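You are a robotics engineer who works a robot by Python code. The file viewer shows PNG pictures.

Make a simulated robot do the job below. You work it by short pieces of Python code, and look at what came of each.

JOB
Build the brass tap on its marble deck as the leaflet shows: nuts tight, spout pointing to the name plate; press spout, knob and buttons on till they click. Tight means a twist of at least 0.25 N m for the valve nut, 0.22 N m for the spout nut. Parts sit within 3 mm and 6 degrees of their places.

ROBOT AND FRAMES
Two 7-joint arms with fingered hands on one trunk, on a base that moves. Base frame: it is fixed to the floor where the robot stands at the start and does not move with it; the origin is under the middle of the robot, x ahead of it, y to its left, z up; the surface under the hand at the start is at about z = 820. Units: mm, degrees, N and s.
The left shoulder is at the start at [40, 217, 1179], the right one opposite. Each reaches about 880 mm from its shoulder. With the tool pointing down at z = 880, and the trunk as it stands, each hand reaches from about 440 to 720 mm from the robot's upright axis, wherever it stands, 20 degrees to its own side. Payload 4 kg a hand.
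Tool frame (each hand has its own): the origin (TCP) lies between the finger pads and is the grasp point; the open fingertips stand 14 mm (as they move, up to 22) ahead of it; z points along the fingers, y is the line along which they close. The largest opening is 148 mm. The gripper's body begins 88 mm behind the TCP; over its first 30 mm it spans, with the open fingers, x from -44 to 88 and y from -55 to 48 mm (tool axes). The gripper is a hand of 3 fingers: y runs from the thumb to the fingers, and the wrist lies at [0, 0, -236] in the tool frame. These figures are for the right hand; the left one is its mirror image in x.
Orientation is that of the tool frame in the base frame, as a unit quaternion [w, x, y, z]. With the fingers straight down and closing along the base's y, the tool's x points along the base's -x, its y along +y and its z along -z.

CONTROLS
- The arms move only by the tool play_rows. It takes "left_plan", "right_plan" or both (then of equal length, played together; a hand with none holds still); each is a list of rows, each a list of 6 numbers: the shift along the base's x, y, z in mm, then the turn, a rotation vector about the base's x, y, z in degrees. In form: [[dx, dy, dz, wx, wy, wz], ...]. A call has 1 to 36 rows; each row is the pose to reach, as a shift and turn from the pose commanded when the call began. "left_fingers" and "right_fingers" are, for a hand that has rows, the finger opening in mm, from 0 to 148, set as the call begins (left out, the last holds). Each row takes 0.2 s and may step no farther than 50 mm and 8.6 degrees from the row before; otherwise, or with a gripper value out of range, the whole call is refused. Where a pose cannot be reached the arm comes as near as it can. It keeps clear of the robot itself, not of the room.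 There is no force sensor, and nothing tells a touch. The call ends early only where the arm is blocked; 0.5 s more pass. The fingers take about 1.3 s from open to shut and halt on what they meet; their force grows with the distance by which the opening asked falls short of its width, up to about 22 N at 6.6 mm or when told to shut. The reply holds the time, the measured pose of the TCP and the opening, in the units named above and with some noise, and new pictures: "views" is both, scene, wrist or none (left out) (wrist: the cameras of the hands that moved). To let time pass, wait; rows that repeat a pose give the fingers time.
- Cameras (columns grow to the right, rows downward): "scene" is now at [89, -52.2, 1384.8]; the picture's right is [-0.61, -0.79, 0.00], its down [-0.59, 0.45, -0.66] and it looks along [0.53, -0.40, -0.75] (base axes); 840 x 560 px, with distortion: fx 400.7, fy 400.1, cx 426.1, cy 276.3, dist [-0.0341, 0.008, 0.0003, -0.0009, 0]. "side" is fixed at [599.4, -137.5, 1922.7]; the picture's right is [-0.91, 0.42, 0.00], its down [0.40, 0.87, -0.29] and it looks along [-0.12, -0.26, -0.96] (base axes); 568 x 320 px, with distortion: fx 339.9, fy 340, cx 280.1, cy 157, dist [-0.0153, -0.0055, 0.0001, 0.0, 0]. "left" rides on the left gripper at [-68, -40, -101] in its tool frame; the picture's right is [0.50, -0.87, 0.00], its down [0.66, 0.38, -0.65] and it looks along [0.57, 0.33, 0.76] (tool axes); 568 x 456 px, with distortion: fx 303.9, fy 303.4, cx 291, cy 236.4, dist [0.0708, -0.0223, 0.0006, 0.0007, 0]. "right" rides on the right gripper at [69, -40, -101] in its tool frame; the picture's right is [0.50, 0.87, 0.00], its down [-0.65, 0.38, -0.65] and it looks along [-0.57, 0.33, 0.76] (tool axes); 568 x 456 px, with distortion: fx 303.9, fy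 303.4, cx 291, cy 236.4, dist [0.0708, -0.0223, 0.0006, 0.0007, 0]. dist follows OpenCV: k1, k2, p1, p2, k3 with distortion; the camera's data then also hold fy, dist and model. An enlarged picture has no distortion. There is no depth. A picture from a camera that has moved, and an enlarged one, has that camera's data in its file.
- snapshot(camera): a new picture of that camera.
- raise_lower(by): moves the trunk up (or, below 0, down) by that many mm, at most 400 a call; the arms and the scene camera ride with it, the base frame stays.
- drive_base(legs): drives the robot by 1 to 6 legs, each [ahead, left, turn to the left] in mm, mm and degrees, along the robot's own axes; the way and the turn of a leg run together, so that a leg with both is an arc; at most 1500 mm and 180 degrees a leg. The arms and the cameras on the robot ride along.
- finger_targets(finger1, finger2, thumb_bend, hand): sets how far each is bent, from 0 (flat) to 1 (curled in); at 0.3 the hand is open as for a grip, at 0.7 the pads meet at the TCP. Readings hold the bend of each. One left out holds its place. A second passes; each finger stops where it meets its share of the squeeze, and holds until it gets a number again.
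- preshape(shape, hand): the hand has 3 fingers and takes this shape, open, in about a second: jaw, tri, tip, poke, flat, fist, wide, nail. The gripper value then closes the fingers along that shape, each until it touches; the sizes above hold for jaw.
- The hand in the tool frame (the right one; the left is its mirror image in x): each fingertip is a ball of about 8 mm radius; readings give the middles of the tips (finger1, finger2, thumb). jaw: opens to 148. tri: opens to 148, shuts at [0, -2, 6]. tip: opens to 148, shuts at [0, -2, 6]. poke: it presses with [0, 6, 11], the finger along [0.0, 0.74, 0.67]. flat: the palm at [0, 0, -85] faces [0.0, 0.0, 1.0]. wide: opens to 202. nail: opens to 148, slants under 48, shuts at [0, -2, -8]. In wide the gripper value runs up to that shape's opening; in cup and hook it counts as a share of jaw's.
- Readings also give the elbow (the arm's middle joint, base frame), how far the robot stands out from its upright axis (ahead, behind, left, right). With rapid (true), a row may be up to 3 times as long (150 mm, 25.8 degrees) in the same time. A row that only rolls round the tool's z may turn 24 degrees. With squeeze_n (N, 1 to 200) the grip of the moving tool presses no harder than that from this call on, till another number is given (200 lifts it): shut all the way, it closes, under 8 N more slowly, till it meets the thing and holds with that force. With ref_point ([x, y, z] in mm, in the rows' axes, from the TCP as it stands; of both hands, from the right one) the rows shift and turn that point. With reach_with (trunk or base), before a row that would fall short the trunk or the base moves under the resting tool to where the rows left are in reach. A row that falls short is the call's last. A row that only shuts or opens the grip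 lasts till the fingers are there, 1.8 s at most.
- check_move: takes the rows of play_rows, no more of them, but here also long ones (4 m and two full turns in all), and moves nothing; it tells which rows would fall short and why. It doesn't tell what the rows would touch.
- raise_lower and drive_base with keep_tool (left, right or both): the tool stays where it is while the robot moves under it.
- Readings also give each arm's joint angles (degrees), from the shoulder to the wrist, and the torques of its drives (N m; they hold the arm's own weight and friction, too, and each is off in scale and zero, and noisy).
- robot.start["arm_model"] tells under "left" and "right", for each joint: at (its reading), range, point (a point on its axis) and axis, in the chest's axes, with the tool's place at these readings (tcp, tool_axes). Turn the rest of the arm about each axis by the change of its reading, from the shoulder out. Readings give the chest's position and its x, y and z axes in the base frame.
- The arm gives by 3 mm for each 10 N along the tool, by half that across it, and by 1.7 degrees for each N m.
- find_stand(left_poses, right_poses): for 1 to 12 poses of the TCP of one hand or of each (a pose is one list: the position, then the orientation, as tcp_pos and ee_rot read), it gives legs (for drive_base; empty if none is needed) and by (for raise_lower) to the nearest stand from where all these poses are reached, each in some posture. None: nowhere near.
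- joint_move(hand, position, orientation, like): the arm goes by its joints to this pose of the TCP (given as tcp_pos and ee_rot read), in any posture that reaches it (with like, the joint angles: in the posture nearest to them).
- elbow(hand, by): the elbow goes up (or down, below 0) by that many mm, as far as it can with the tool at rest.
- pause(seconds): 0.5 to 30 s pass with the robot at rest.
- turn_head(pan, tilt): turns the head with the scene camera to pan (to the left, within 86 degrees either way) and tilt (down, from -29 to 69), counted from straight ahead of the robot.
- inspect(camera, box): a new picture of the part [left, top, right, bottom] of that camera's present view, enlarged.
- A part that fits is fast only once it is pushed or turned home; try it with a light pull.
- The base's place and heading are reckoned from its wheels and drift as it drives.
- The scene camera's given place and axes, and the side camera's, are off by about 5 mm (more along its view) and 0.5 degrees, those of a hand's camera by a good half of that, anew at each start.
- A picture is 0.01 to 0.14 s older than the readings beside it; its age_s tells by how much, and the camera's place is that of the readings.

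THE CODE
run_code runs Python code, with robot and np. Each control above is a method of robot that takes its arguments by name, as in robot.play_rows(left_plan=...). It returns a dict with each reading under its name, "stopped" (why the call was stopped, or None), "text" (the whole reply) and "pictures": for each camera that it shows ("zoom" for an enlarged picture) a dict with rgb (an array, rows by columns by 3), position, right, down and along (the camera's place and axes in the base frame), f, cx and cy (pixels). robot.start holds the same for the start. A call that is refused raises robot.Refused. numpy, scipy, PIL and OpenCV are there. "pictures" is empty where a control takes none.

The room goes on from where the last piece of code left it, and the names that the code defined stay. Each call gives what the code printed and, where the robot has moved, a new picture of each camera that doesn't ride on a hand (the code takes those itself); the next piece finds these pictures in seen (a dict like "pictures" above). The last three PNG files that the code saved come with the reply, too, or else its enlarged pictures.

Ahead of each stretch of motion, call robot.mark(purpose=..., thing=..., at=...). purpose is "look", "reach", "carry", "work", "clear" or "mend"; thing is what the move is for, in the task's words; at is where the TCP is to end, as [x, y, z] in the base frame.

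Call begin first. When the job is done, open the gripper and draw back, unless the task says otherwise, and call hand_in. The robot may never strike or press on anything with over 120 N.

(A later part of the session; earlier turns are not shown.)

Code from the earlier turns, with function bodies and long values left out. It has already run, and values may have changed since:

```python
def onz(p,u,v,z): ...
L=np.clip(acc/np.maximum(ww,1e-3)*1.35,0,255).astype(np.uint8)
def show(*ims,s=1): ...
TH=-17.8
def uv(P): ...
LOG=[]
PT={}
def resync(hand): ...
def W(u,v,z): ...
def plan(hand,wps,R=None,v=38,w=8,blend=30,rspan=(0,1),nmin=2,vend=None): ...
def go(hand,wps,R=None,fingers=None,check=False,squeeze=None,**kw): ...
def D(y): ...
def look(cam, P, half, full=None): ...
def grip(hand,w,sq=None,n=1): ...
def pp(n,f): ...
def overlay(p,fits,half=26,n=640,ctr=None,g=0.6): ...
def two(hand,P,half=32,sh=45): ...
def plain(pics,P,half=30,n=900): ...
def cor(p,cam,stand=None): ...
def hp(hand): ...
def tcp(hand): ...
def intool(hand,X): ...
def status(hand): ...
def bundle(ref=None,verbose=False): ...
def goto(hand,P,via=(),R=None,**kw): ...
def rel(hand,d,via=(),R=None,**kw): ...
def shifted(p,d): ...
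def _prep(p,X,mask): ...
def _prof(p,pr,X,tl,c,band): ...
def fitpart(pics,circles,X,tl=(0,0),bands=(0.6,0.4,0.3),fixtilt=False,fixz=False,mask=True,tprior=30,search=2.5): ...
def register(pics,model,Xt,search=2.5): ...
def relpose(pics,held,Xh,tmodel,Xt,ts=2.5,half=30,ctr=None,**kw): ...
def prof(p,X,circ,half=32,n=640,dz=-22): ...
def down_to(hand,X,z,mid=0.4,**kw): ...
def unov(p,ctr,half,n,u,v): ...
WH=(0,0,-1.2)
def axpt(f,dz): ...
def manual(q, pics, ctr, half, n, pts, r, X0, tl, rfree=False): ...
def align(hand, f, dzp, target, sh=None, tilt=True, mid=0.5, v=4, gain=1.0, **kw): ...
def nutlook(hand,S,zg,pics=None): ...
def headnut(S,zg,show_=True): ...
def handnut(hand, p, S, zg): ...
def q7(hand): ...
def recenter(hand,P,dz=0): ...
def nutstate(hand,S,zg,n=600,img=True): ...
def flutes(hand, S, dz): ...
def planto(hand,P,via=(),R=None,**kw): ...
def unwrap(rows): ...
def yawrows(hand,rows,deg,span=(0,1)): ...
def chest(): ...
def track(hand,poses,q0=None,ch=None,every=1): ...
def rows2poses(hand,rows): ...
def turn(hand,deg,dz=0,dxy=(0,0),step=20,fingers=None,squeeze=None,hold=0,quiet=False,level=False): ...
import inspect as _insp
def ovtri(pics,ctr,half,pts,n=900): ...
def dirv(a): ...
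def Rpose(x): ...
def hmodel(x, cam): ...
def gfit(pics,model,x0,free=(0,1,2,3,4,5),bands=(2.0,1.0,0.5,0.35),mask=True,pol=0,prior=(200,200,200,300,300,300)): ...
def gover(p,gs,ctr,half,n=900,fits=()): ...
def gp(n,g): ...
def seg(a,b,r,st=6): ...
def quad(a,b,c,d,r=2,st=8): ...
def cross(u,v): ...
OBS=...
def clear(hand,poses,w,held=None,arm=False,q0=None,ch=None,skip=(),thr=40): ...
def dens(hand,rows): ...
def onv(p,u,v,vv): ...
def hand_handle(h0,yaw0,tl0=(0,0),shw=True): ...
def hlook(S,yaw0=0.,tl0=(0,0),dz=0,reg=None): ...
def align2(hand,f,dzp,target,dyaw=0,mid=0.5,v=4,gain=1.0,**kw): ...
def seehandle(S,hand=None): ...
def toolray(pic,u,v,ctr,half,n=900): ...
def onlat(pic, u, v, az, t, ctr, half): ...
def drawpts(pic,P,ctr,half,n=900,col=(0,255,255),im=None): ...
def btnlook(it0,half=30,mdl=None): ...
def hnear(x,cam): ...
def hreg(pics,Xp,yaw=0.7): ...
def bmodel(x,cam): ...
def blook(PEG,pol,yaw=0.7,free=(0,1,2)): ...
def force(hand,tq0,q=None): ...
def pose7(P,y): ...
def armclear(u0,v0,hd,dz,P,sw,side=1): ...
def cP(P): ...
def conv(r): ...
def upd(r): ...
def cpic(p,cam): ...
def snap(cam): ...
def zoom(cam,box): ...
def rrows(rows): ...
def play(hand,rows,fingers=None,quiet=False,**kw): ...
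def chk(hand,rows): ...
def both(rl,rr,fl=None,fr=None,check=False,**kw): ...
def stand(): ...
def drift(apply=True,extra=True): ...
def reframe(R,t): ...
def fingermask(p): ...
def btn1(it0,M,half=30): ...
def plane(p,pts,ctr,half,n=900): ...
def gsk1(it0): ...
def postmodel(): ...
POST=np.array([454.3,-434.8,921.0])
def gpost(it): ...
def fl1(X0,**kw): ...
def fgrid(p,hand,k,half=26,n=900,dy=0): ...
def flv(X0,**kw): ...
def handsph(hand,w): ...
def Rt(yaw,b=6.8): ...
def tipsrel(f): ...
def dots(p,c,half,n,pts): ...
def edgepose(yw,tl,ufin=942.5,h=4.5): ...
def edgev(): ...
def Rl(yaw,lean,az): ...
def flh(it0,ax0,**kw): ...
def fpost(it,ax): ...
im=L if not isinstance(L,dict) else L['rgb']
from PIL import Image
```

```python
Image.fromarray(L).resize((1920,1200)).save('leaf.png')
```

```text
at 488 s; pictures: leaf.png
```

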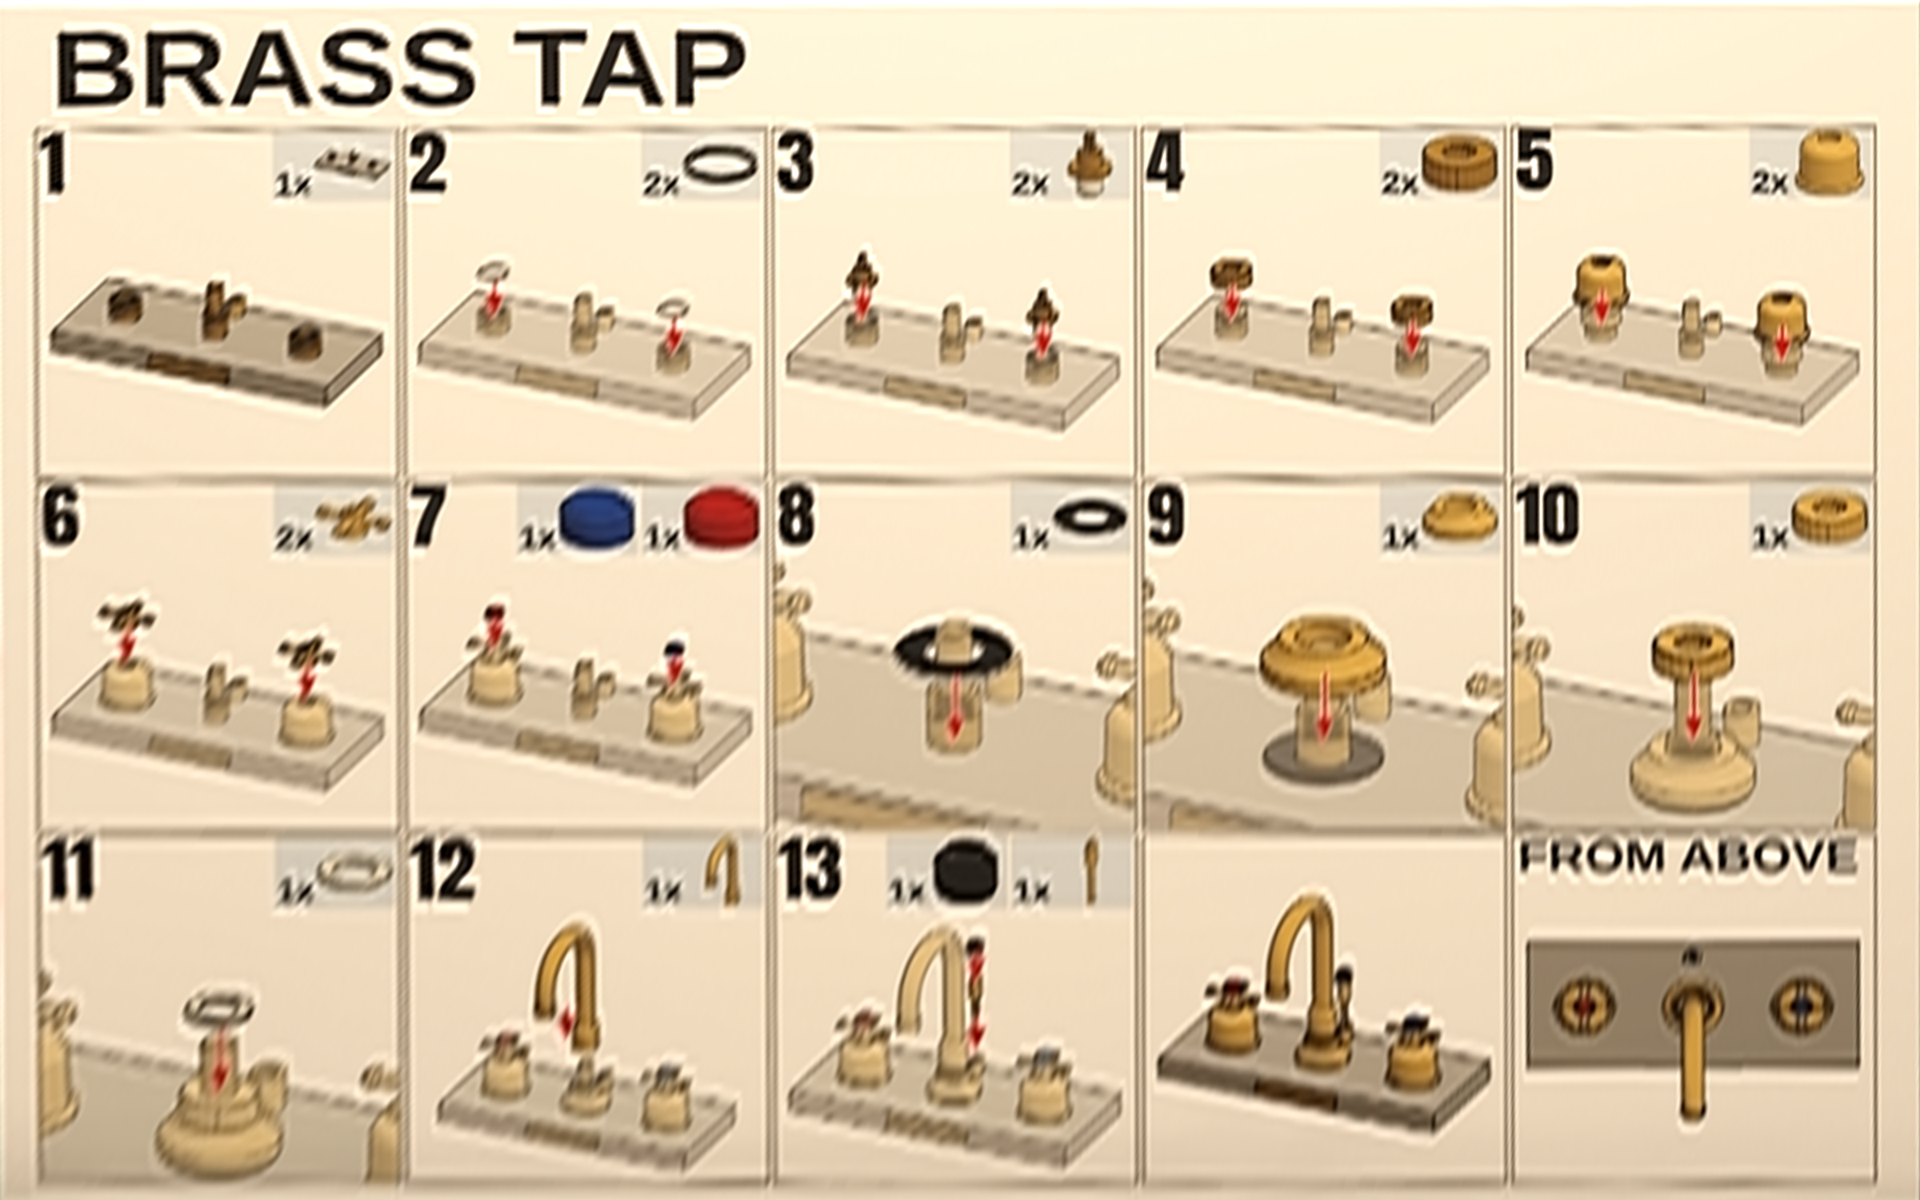

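```python
robot.mark(purpose='clear',thing='brass flange',at=[452.6,-433.5,878])
play('left',np.array([[0,0,0,0,0,0],[0,0,0.5,0,0,0],[0,0,1.5,0,0,0],[0,0,3,0,0,0]]),66)
X0=np.r_[453,-433.4,875.5]
pics,raw=two('left',X0-[0,0,5],half=50,sh=55)
f=fitpart([pics[0]],[(20.05,0,'all',0),(28.1,-12.5,(0,50),0),(28.1,-20,(0,40),0)],X0,search=2.5);pp('flange',f)
show(np.hstack([overlay(pics[0],[f],ctr=X0-[0,0,5],half=44,n=900),overlay(pics[1],[],ctr=X0-[0,0,5],half=48,n=900)]))
```

```text
t=489.8 left p=[ 452.39 -433.56  875.3 ] lag=[-0.23  1.16 -0.56] yaw'=149.8 tilt=[ 0.03 -0.14] w=66.5 q=[  97.   16.  -93.  117. -118.  104.  138.] elbow_uv=[ 632.   -1. 1130.]
   tips=[[-35.7, 21.2, 5.5], [35.1, 20.6, 6.0], [-0.6, -40.9, 5.5]] tq=[17.59, -0.26, 6.61, -0.11, 0.07, -0.12, 0.07]
flange X [ 452.7  -434.99  877.83] uv [ 564.   -275.78] tilt [-0.1 -0.4] mad 0.044 [(0, 0, 72, 0.0), (0, 1, 24, -0.19), (0, 2, 20, 0.04)]
at 490 s; pictures: scene, side, p0258.png
```

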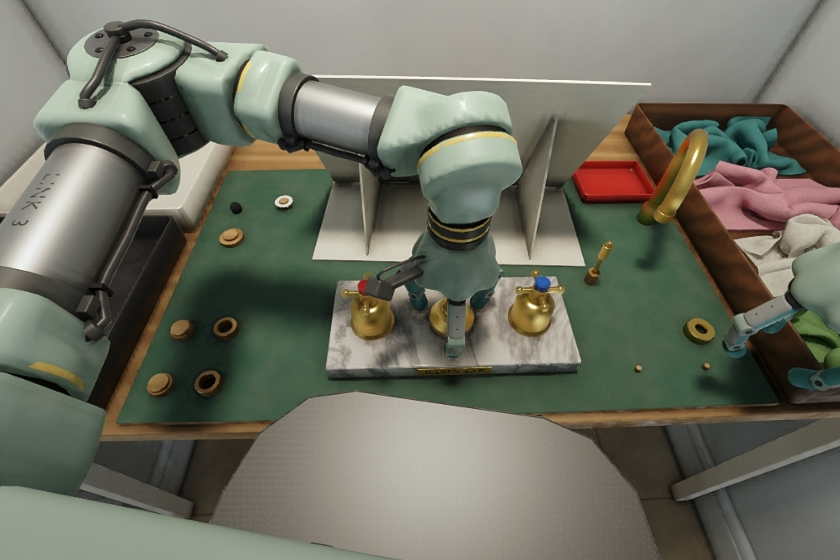

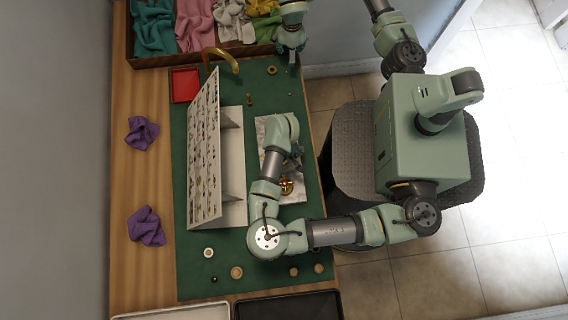

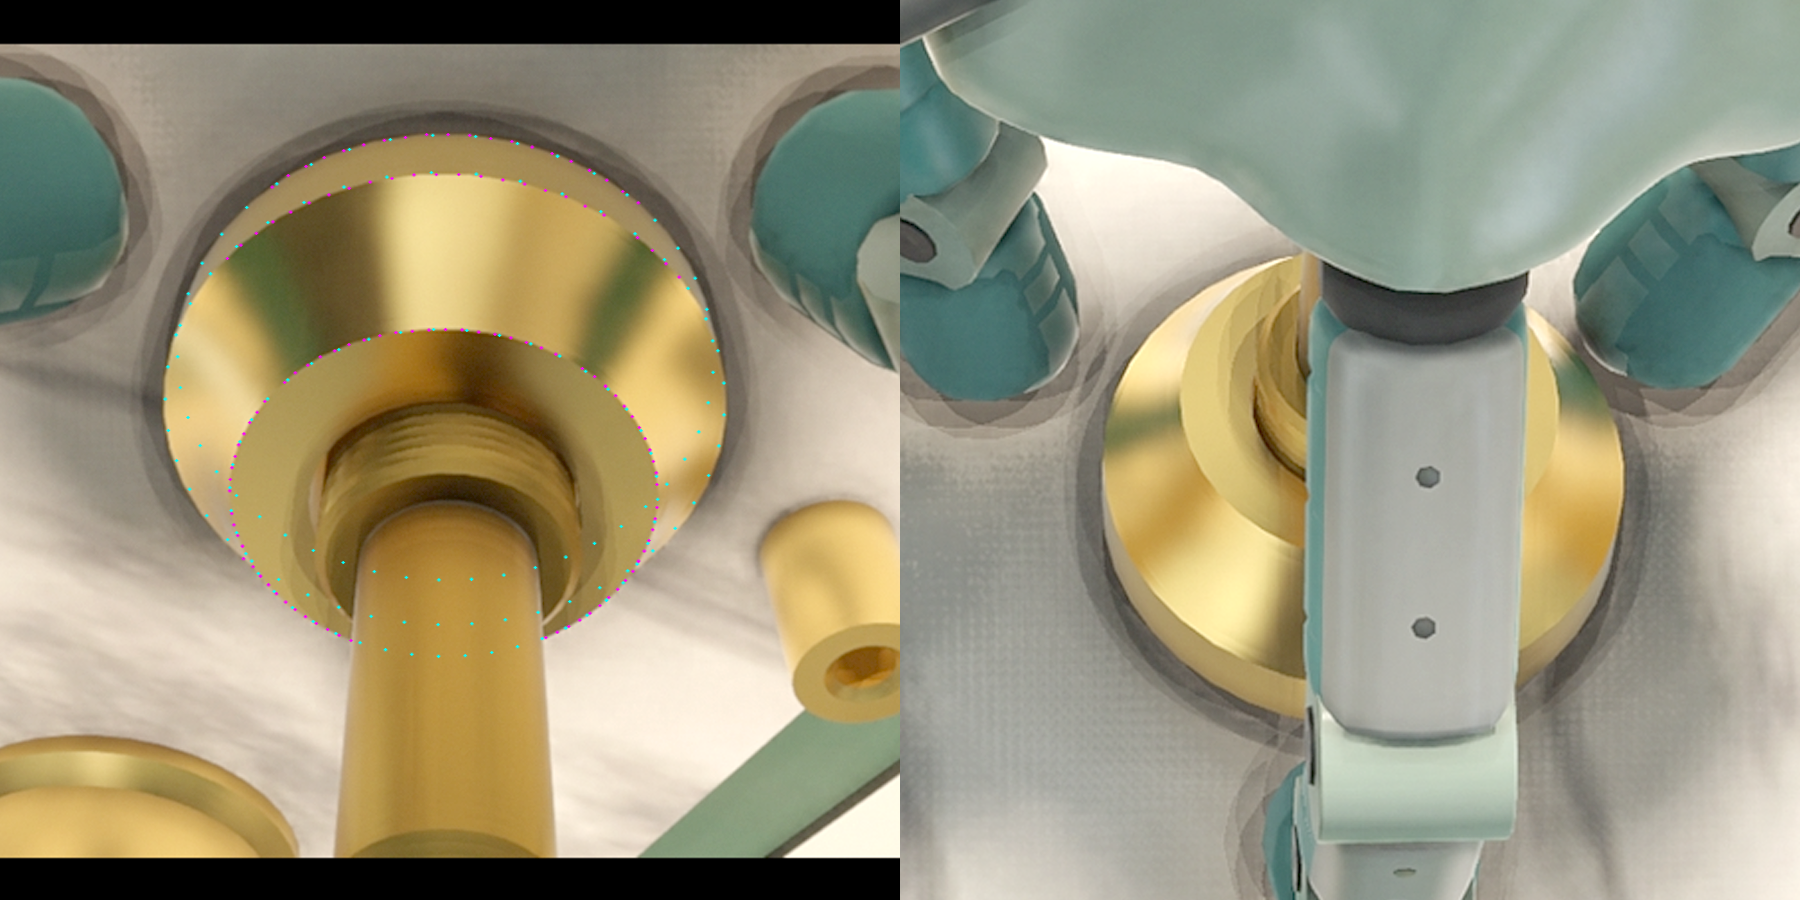

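```python
OBS['flange']=np.r_[seg(np.r_[uv(POST)[:2],858],np.r_[uv(POST)[:2],859],20)]
pa=cor(look('scene',PT['snut'],40),'scene');fa=fitpart([pa],[(8.25,0,'all',0)],PT['snut'],fixtilt=True,fixz=True,search=4);pp('snut',fa)
pb=cor(look('scene',PT['white'],40),'scene');fb=fitpart([pb],[(15,0,'all',WH)],PT['white'],fixtilt=True,fixz=True,search=4);pp('white',fb)
show(np.hstack([overlay(pa,[fa],half=32,n=900),overlay(pb,[fb],half=32,n=900)]))
for y in (90,150,210,270,330):
    poses=[(W(553,-614,880),D(56+(y-56)*t)) for t in np.linspace(0,1,8)]+[(W(553,-614,880)+(np.r_[POST[:2],910]-W(553,-614,880))*t,D(y)) for t in np.linspace(0,1,6)]
    print('yaw',y);track('right',poses,every=7)
# earlier nut grips
for c in LOG:
    p=np.array(c['right_tcp_pos'])
    if np.linalg.norm(p[:2]-PT['nutR'][:2])<8 and p[2]<870: print(c['time'],p,c['right_width'],c['right_fingertips'])
```

```text
snut X [ 338.96 -753.57  838.85] uv [ 553.1  -613.88] tilt [0. 0.] mad 0.040 [(0, 0, 90, -0.0)]
white X [ 782.33 -256.54  839.  ] uv [823.3   -5.11] tilt [0. 0.] mad 0.019 [(0, 0, 90, -0.01)]
yaw 90
0 [ 553. -614.  880.] [  93.   63.  -89.  115. -124.  113.   38.] 0.0 elbow [ 325. -775. 1101.]
7 [ 553. -614.  880.] [  97.   63.  -94.  115. -122.  111.    6.] 0.0 elbow [ 325. -775. 1110.]
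13 [ 565. -275.  910.] [  94.   13.  -84.  113. -123.  117.   51.] 0.0 elbow [ 537. -552. 1117.]
yaw 150
0 [ 553. -614.  880.] [  93.   63.  -89.  115. -124.  113.   38.] 0.0 elbow [ 325. -775. 1101.]
7 [ 553. -614.  880.] [ 102.   63. -101.  115. -119.  106.  -53.] 0.0 elbow [ 324. -774. 1124.]
13 [ 565. -275.  910.] [  98.   14.  -88.  113. -117.  110.   -6.] 0.0 elbow [ 534. -553. 1138.]
yaw 210
0 [ 553. -614.  880.] [  93.   63.  -89.  115. -124.  113.   38.] 0.0 elbow [ 325. -775. 1101.]
7 [ 553. -614.  880.] [ 107.   62. -107.  115. -116.  102. -111.] 0.0 elbow [ 324. -773. 1138.]
13 [ 565. -275.  910.] [ 101.   14.  -92.  113. -113.  104.  -64.] 0.0 elbow [ 531. -552. 1158.]
yaw 270
0 [ 553. -614.  880.] [  93.   63.  -89.  115. -124.  113.   38.] 0.0 elbow [ 325. -775. 1101.]
7 [ 553. -614.  880.] [ 113.   61. -116.  115. -111.   97. -169.] 0.0 elbow [ 324. -769. 1157.]
13 [ 565. -275.  910.] [ 106.   13.  -98.  113. -106.   96. -121.] 0.0 elbow [ 526. -549. 1185.]
yaw 330
0 [ 553. -614.  880.] [  93.   63.  -89.  115. -124.  113.   38.] 0.0 elbow [ 325. -775. 1101.]
7 [ 553. -614.  880.] [ 128.   43. -144.  138. -124.   69. -169.] 123.0 elbow [ 383. -707. 1242.]
13 [ 565. -275.  910.] [ 122.    8. -116.  118.  -90.   68. -169.] 22.7 elbow [ 498. -514. 1274.]
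150.2 [ 293.3 -690.   849.1] 54.0 [[30.8, 17.1, 6.1], [-30.2, 16.6, 6.2], [-0.7, -35.1, 5.6]]
151.8 [ 293.3 -690.1  848.8] 36.1 [[22.2, 13.8, 5.4], [-21.6, 12.6, 7.2], [0.3, -25.0, 6.5]]
at 490 s; pictures: p0259.png
```

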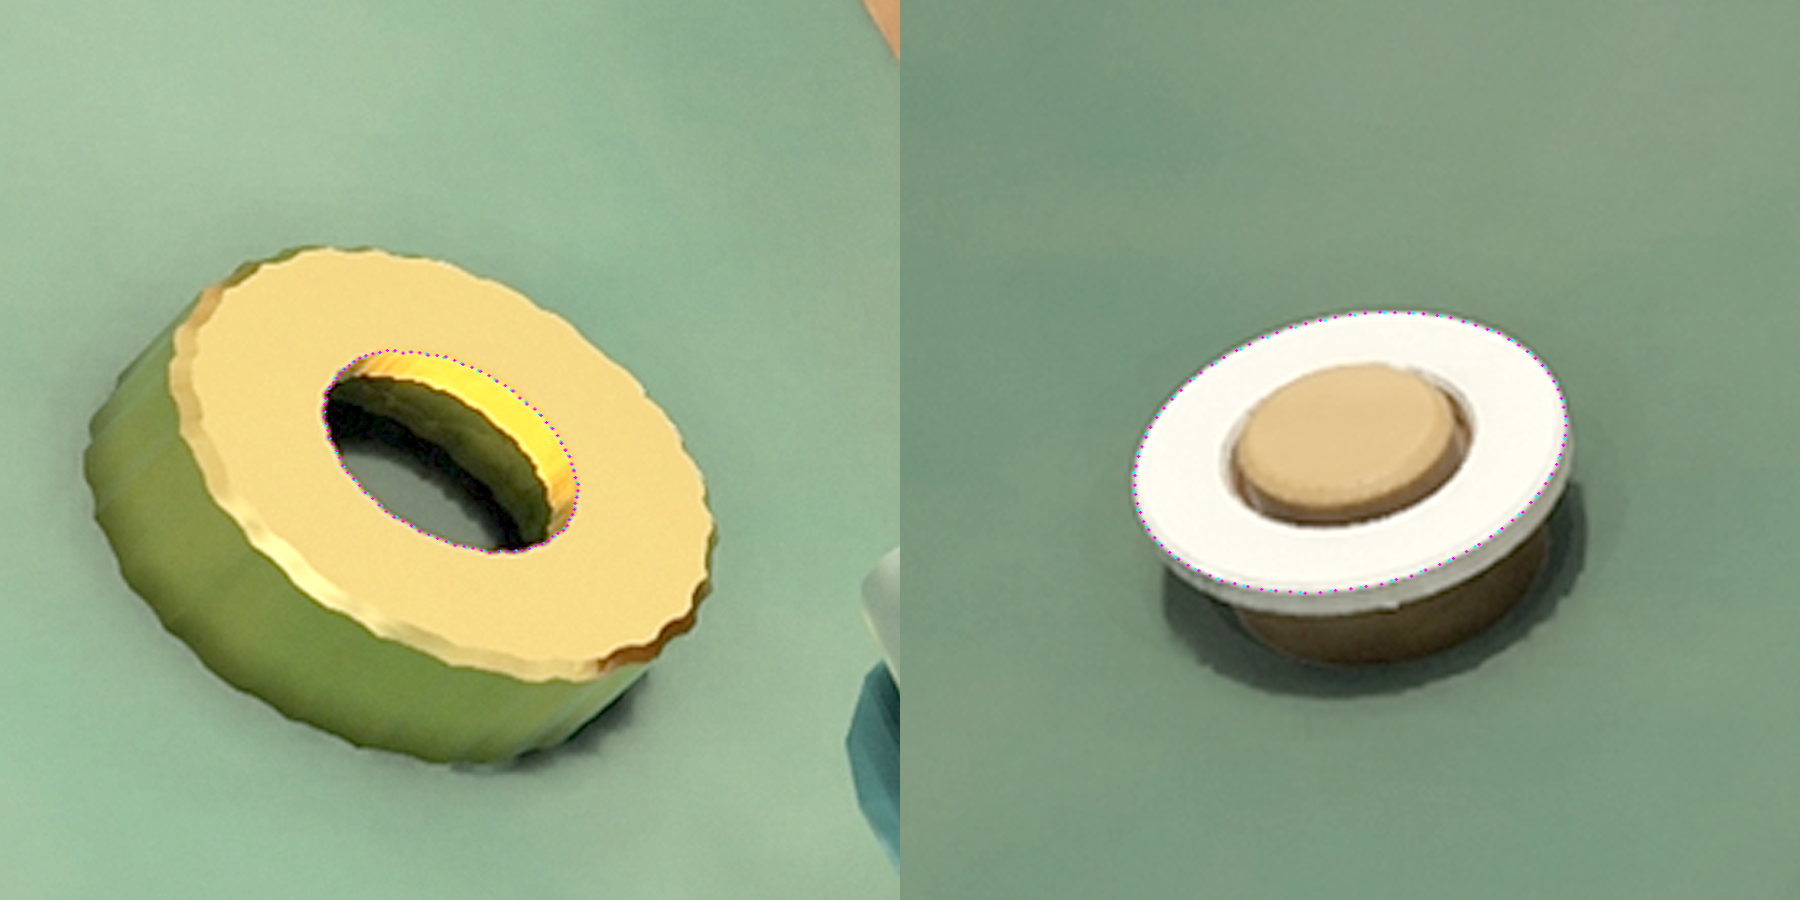

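```python
cs=W(705,-582,935)
SPA=cor(look('scene',cs,130),'scene');SPS=cor(look('side',cs,130),'side')
plain([SPA,SPS],cs,half=130,n=950)
pr=cor(look('scene',W(647,-491,870),55),'scene');ps=cor(look('side',W(647,-491,870),55),'side')
plain([pr,ps],W(647,-491,870),half=55,n=900)
```

```text
at 490 s; pictures: p0260.png, p0261.png
```

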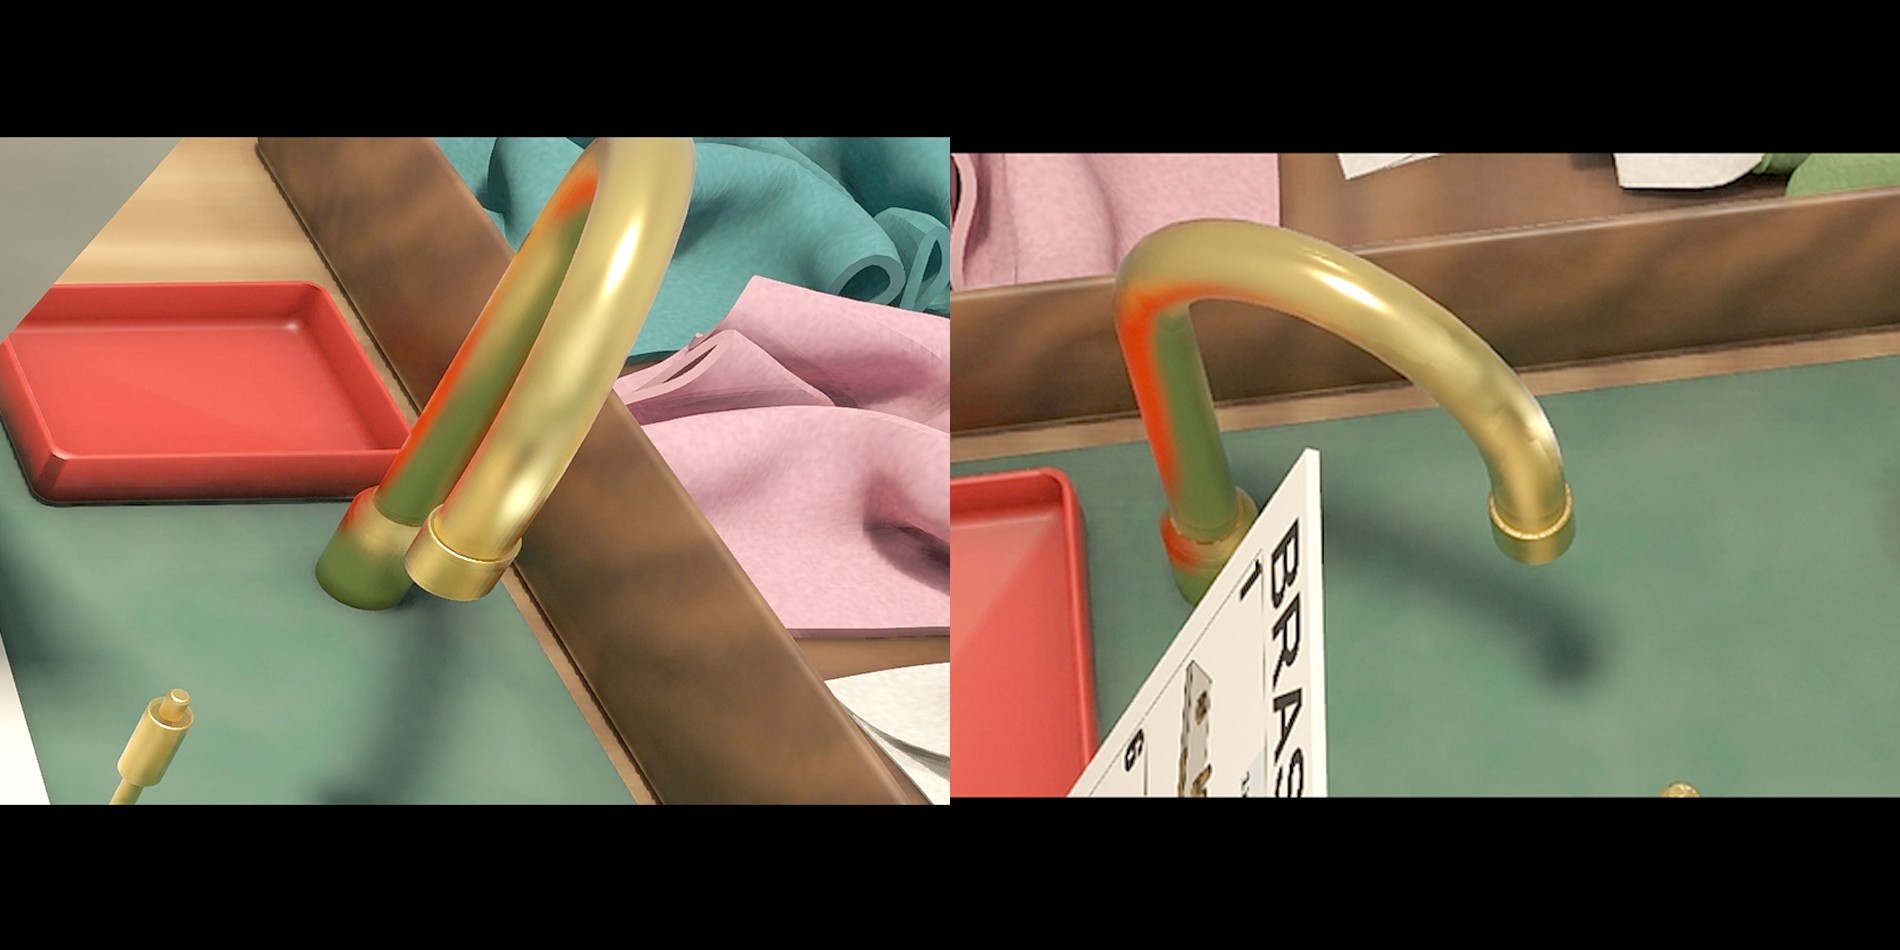

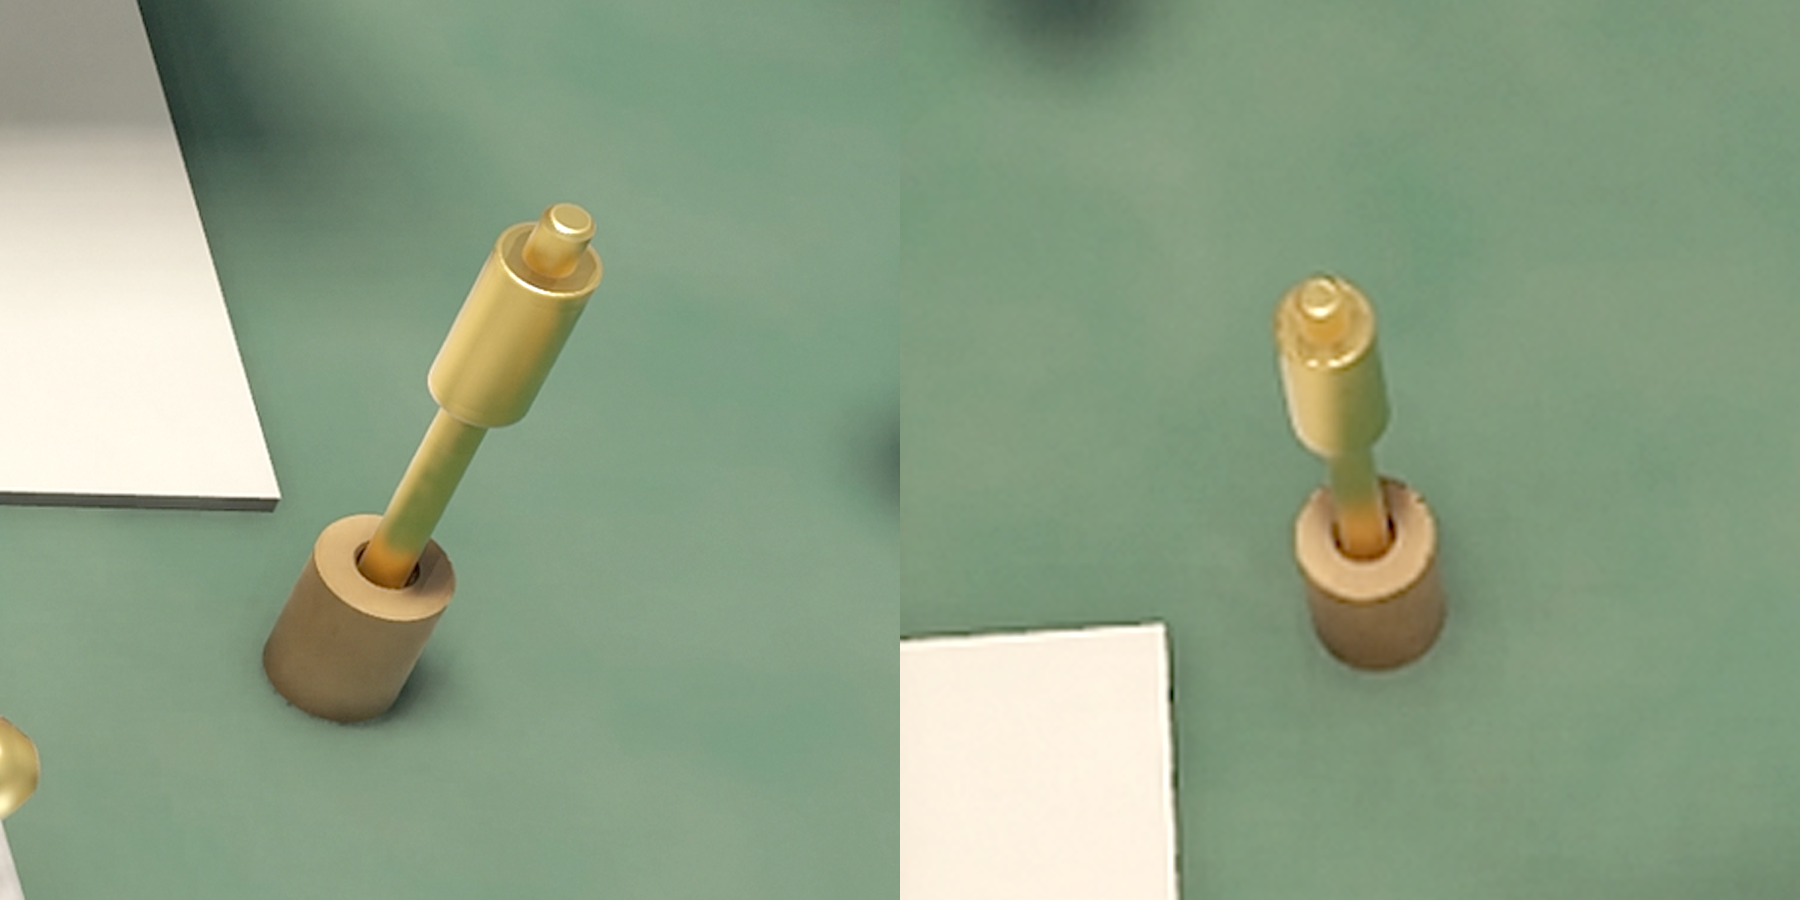

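```python
M,e=ovtri([SPA,SPS],cs,130,[(474,540),(1532,505)],n=950);print('mouth top',uv(M),e)
b=onz(SPA,*unov(SPA,cs,130,950,364,572),826.4);print('foot',uv(b))
cs2=W(705,-585,965)
SPA=cor(look('scene',cs2,170),'scene');SPS=cor(look('side',cs2,150),'side')
SG=dict(rs=15.,hs=29.,rt=11.,zc=150.,Ra=57.,zm=120.,rm=12.8,hm=11.)
def smodel(x,cam,G=None):
    # origin: foot centre; yaw = azimuth of the mouth (base frame)
    G=SG if G is None else G;R=Rpose(x);c=R.T@(cam-x[:3]);P=[];N=[];K=[]
    def tube(C,T,r,k):
        for o,t in zip(C,T):
            d=c-o;d=d-t*(d@t);Ld=np.linalg.norm(d);d/=Ld;n=np.cross(t,d)
            for s in(1,-1):
                m=s*n*np.sqrt(1-(r/Ld)**2)+d*r/Ld;P.append(o+r*m);N.append(m);K.append(k)
    z=np.array([0,0,1.]);ex=np.array([1.,0,0])
    tube([z*h for h in np.arange(3,G['hs']-2,2.)],[z]*99,G['rs'],0)
    tube([z*h for h in np.arange(50,G['zc'],4.)],[z]*99,G['rt'],1)
    an=np.radians(np.arange(0,181,4.));tube([z*G['zc']+ex*G['Ra']*(1-np.cos(a))+z*G['Ra']*np.sin(a) for a in an],[ex*np.sin(a)+z*np.cos(a) for a in an],G['rt'],2)
    m0=ex*2*G['Ra'];tube([m0+z*(G['zm']+t*(G['zc']-G['zm'])) for t in np.linspace(0.35,0.95,5)],[z]*9,G['rt'],3)
    tube([m0+z*(G['zm']-t*G['hm']) for t in np.linspace(0.15,0.85,6)],[z]*9,G['rm'],4)
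    def circ(o,r,k,hw=70):
        az=np.arctan2(*(c-o)[1::-1])
        for a in az+np.radians(np.arange(-hw,hw+1,7.)):
            n=np.array([np.cos(a),np.sin(a),0]);P.append(o+r*n);N.append(n);K.append(k)
    circ(0*z,G['rs'],5);circ(m0+z*(G['zm']-G['hm']),G['rm']-0.3,6);circ(m0+z*G['zm'],G['rm']-0.3,7)
    return np.array(P)@R.T+x[:3],np.array(N)@R.T,np.array(K)
d=(M-b);SG['Ra']=np.linalg.norm(d[:2])/2;SG['zm']=d[2];SG['zc']=d[2]+30;print(SG)
x0=np.r_[b,0,0,np.degrees(np.arctan2(d[1],d[0]))]
g=dict(x=x0,model=smodel,pics=[],GE=[])
show(np.hstack([gover(p,[g],cs2,125,n=950) for p in (SPA,SPS)]))
```

```text
mouth top [ 676.53 -568.28  937.16] [0.5257287605782097, 0.5257287605781616]
foot [ 782.11 -628.6   826.4 ]
{'rs': 15.0, 'hs': 29.0, 'rt': 11.0, 'zc': np.float64(140.7603853501579), 'Ra': np.float64(60.80121104081628), 'zm': np.float64(110.76038535015789), 'rm': 12.8, 'hm': 11.0}
at 490 s; pictures: p0262.png
```

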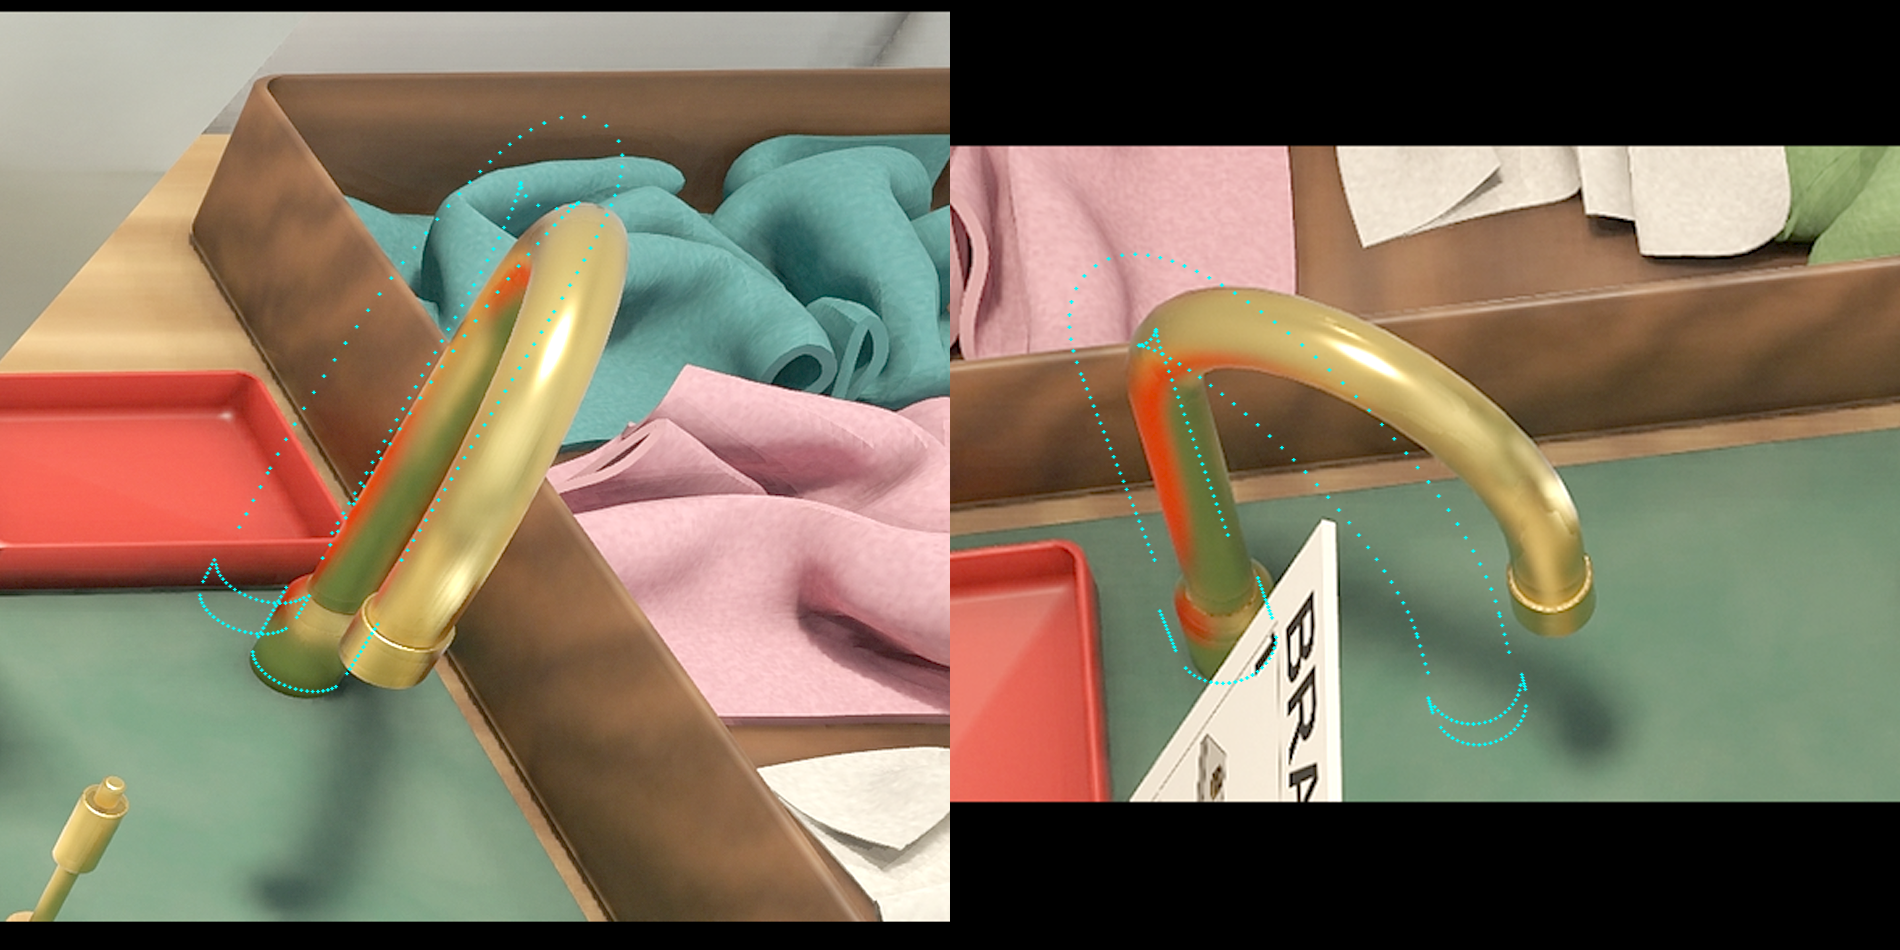

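```python
x0[5]-=TH
def sfit(pics,x0,keys,bands=(4,3,2,1,0.6),free=(0,1,3,4,5),**kw):
    x0=np.r_[x0[:6],[SG[k] for k in keys]]
    def model(x,cam):
        G=dict(SG);G.update({k:v for k,v in zip(keys,x[6:])});G['hs']=SG['hs']
        return smodel2(x[:6],cam,G)
    fr=list(free)+list(range(6,6+len(keys)))
    g=gfit2(pics,model,x0,free=fr,bands=bands,prior=[200,200,200,30,30,300]+[50]*len(keys),**kw)
    print('foot',g['X'].round(2),uv(g['X']).round(1),'tilt',g['tl'].round(2),'yaw %.1f'%g['yaw'],dict(zip(keys,g['x'][6:].round(2))),'mad %.2f'%g['mad'],g['bias']);return g
src=_insp.getsource(gfit).replace('def gfit','def gfit2').replace('s.fun[:-6]','s.fun[:-len(x0)]');exec(src)
src=_insp.getsource(smodel).replace('def smodel','def smodel2').replace("np.arange(50,G['zc'],4.)","np.linspace(50,G['zc'],24)");exec(src)
SG['rs']=16
g=sfit([SPA,SPS],x0,['rs','rt','zc','Ra','zm','rm','hm'],mask=False)
show(np.hstack([gover(p,[g],cs2,125,n=950) for p in (SPA,SPS)]))
```

```text
foot [ 550.04 -833.7   826.4 ] [ 778.6 -625.6  826.4] tilt [-2.25  2.71] yaw 150.3 {'rs': np.float64(14.3), 'rt': np.float64(9.71), 'zc': np.float64(142.69), 'Ra': np.float64(55.02), 'zm': np.float64(121.26), 'rm': np.float64(11.57), 'hm': np.float64(14.68)} mad 0.09 [(0, 0, 19, 0.07), (0, 1, 36, -0.07), (0, 2, 60, 0.11), (0, 3, 10, 0.08), (0, 4, 12, -0.04), (0, 5, 21, -0.05), (0, 6, 21, 0.04), (0, 7, 21, -0.09), (1, 0, 19, -0.02), (1, 1, 47, 0.04), (1, 2, 60, -0.09), (1, 3, 10, 0.01), (1, 4, 12, -0.15), (1, 5, 12, 0.14), (1, 6, 21, -0.01), (1, 7, 21, 0.2)]
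at 490 s; pictures: p0263.png
```

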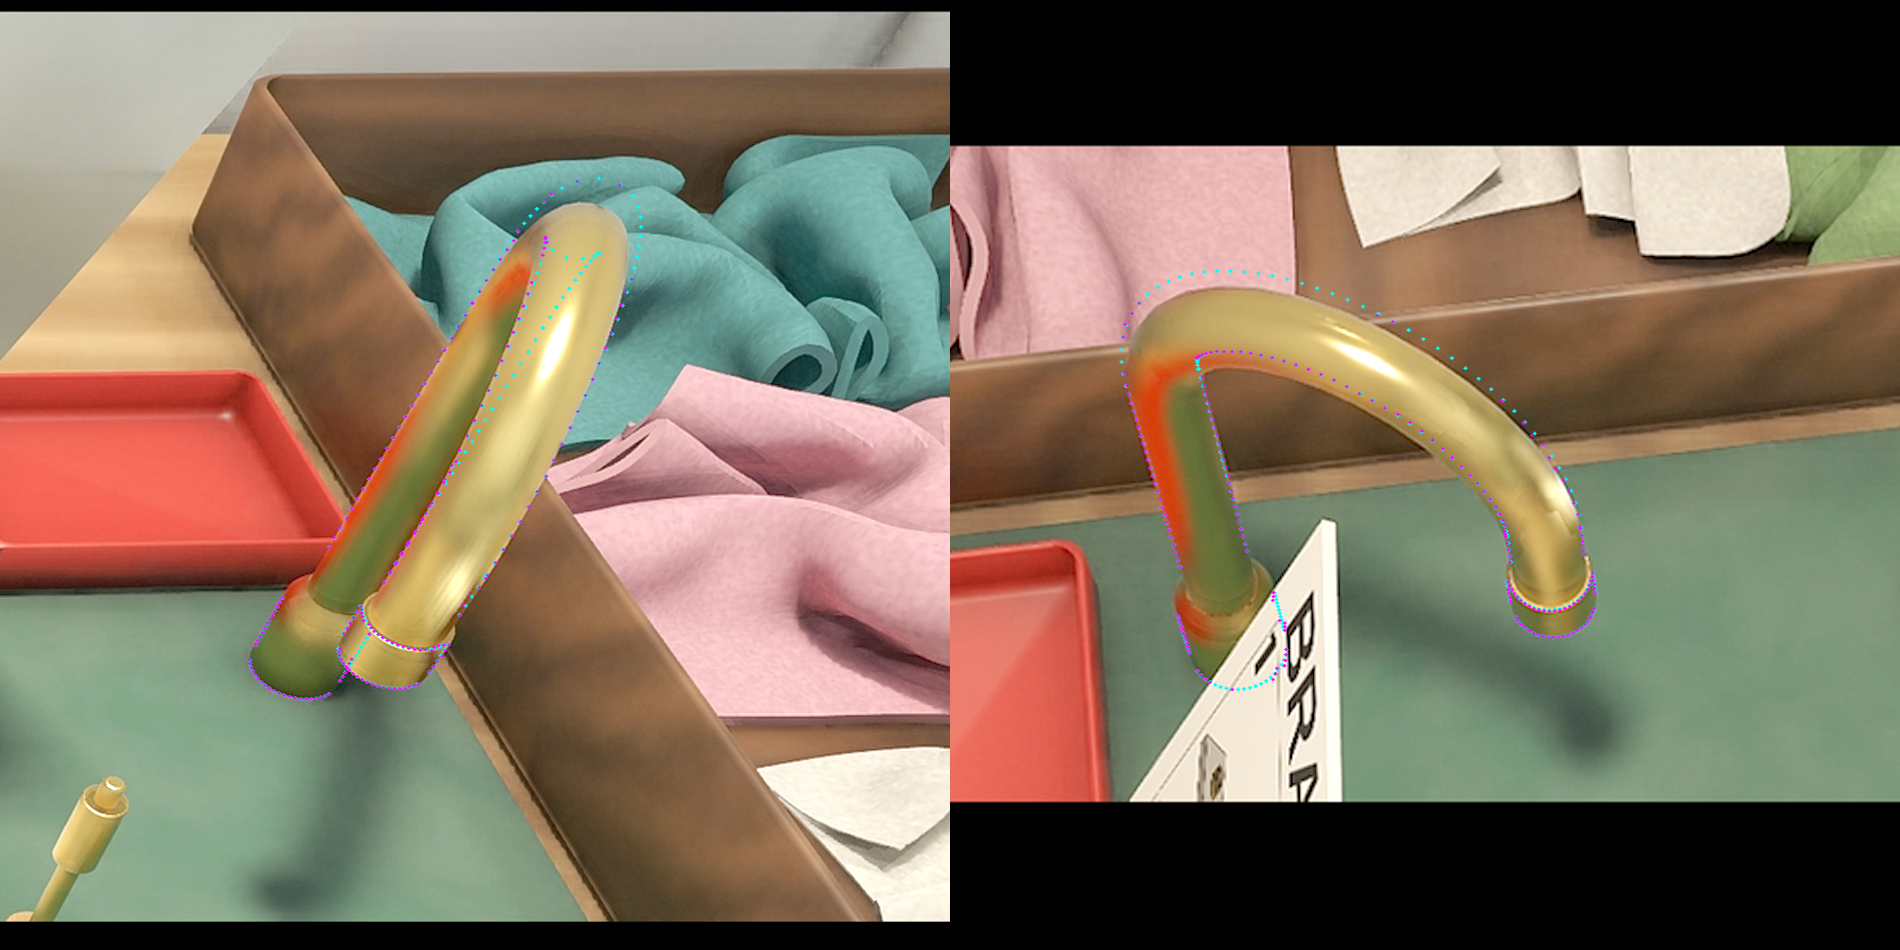

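```python
SG.update(rs=14.3,rt=10,zc=133,Ra=55,zm=120,rm=11.6,hm=14)
g=sfit([SPA,SPS],g['x'][:6],['rs','rt','zc','Ra','zm','rm','hm'],mask=False,bands=(3,2,2,1,0.6))
show(np.hstack([gover(p,[g],cs2,125,n=950) for p in (SPA,SPS)]))
```

```text
foot [ 550.23 -833.41  826.4 ] [ 778.7 -625.3  826.4] tilt [-2.47  2.49] yaw 150.3 {'rs': np.float64(14.12), 'rt': np.float64(9.94), 'zc': np.float64(134.97), 'Ra': np.float64(54.91), 'zm': np.float64(121.09), 'rm': np.float64(11.58), 'hm': np.float64(14.73)} mad 0.07 [(0, 0, 24, 0.02), (0, 1, 35, -0.05), (0, 2, 80, 0.06), (0, 3, 10, 0.07), (0, 4, 12, -0.03), (0, 5, 21, -0.04), (0, 6, 21, -0.05), (0, 7, 21, -0.05), (1, 0, 19, -0.01), (1, 1, 48, 0.01), (1, 2, 92, -0.01), (1, 3, 10, -0.01), (1, 4, 12, -0.14), (1, 5, 10, 0.01), (1, 6, 21, 0.01), (1, 7, 21, 0.32)]
at 490 s; pictures: p0264.png
```

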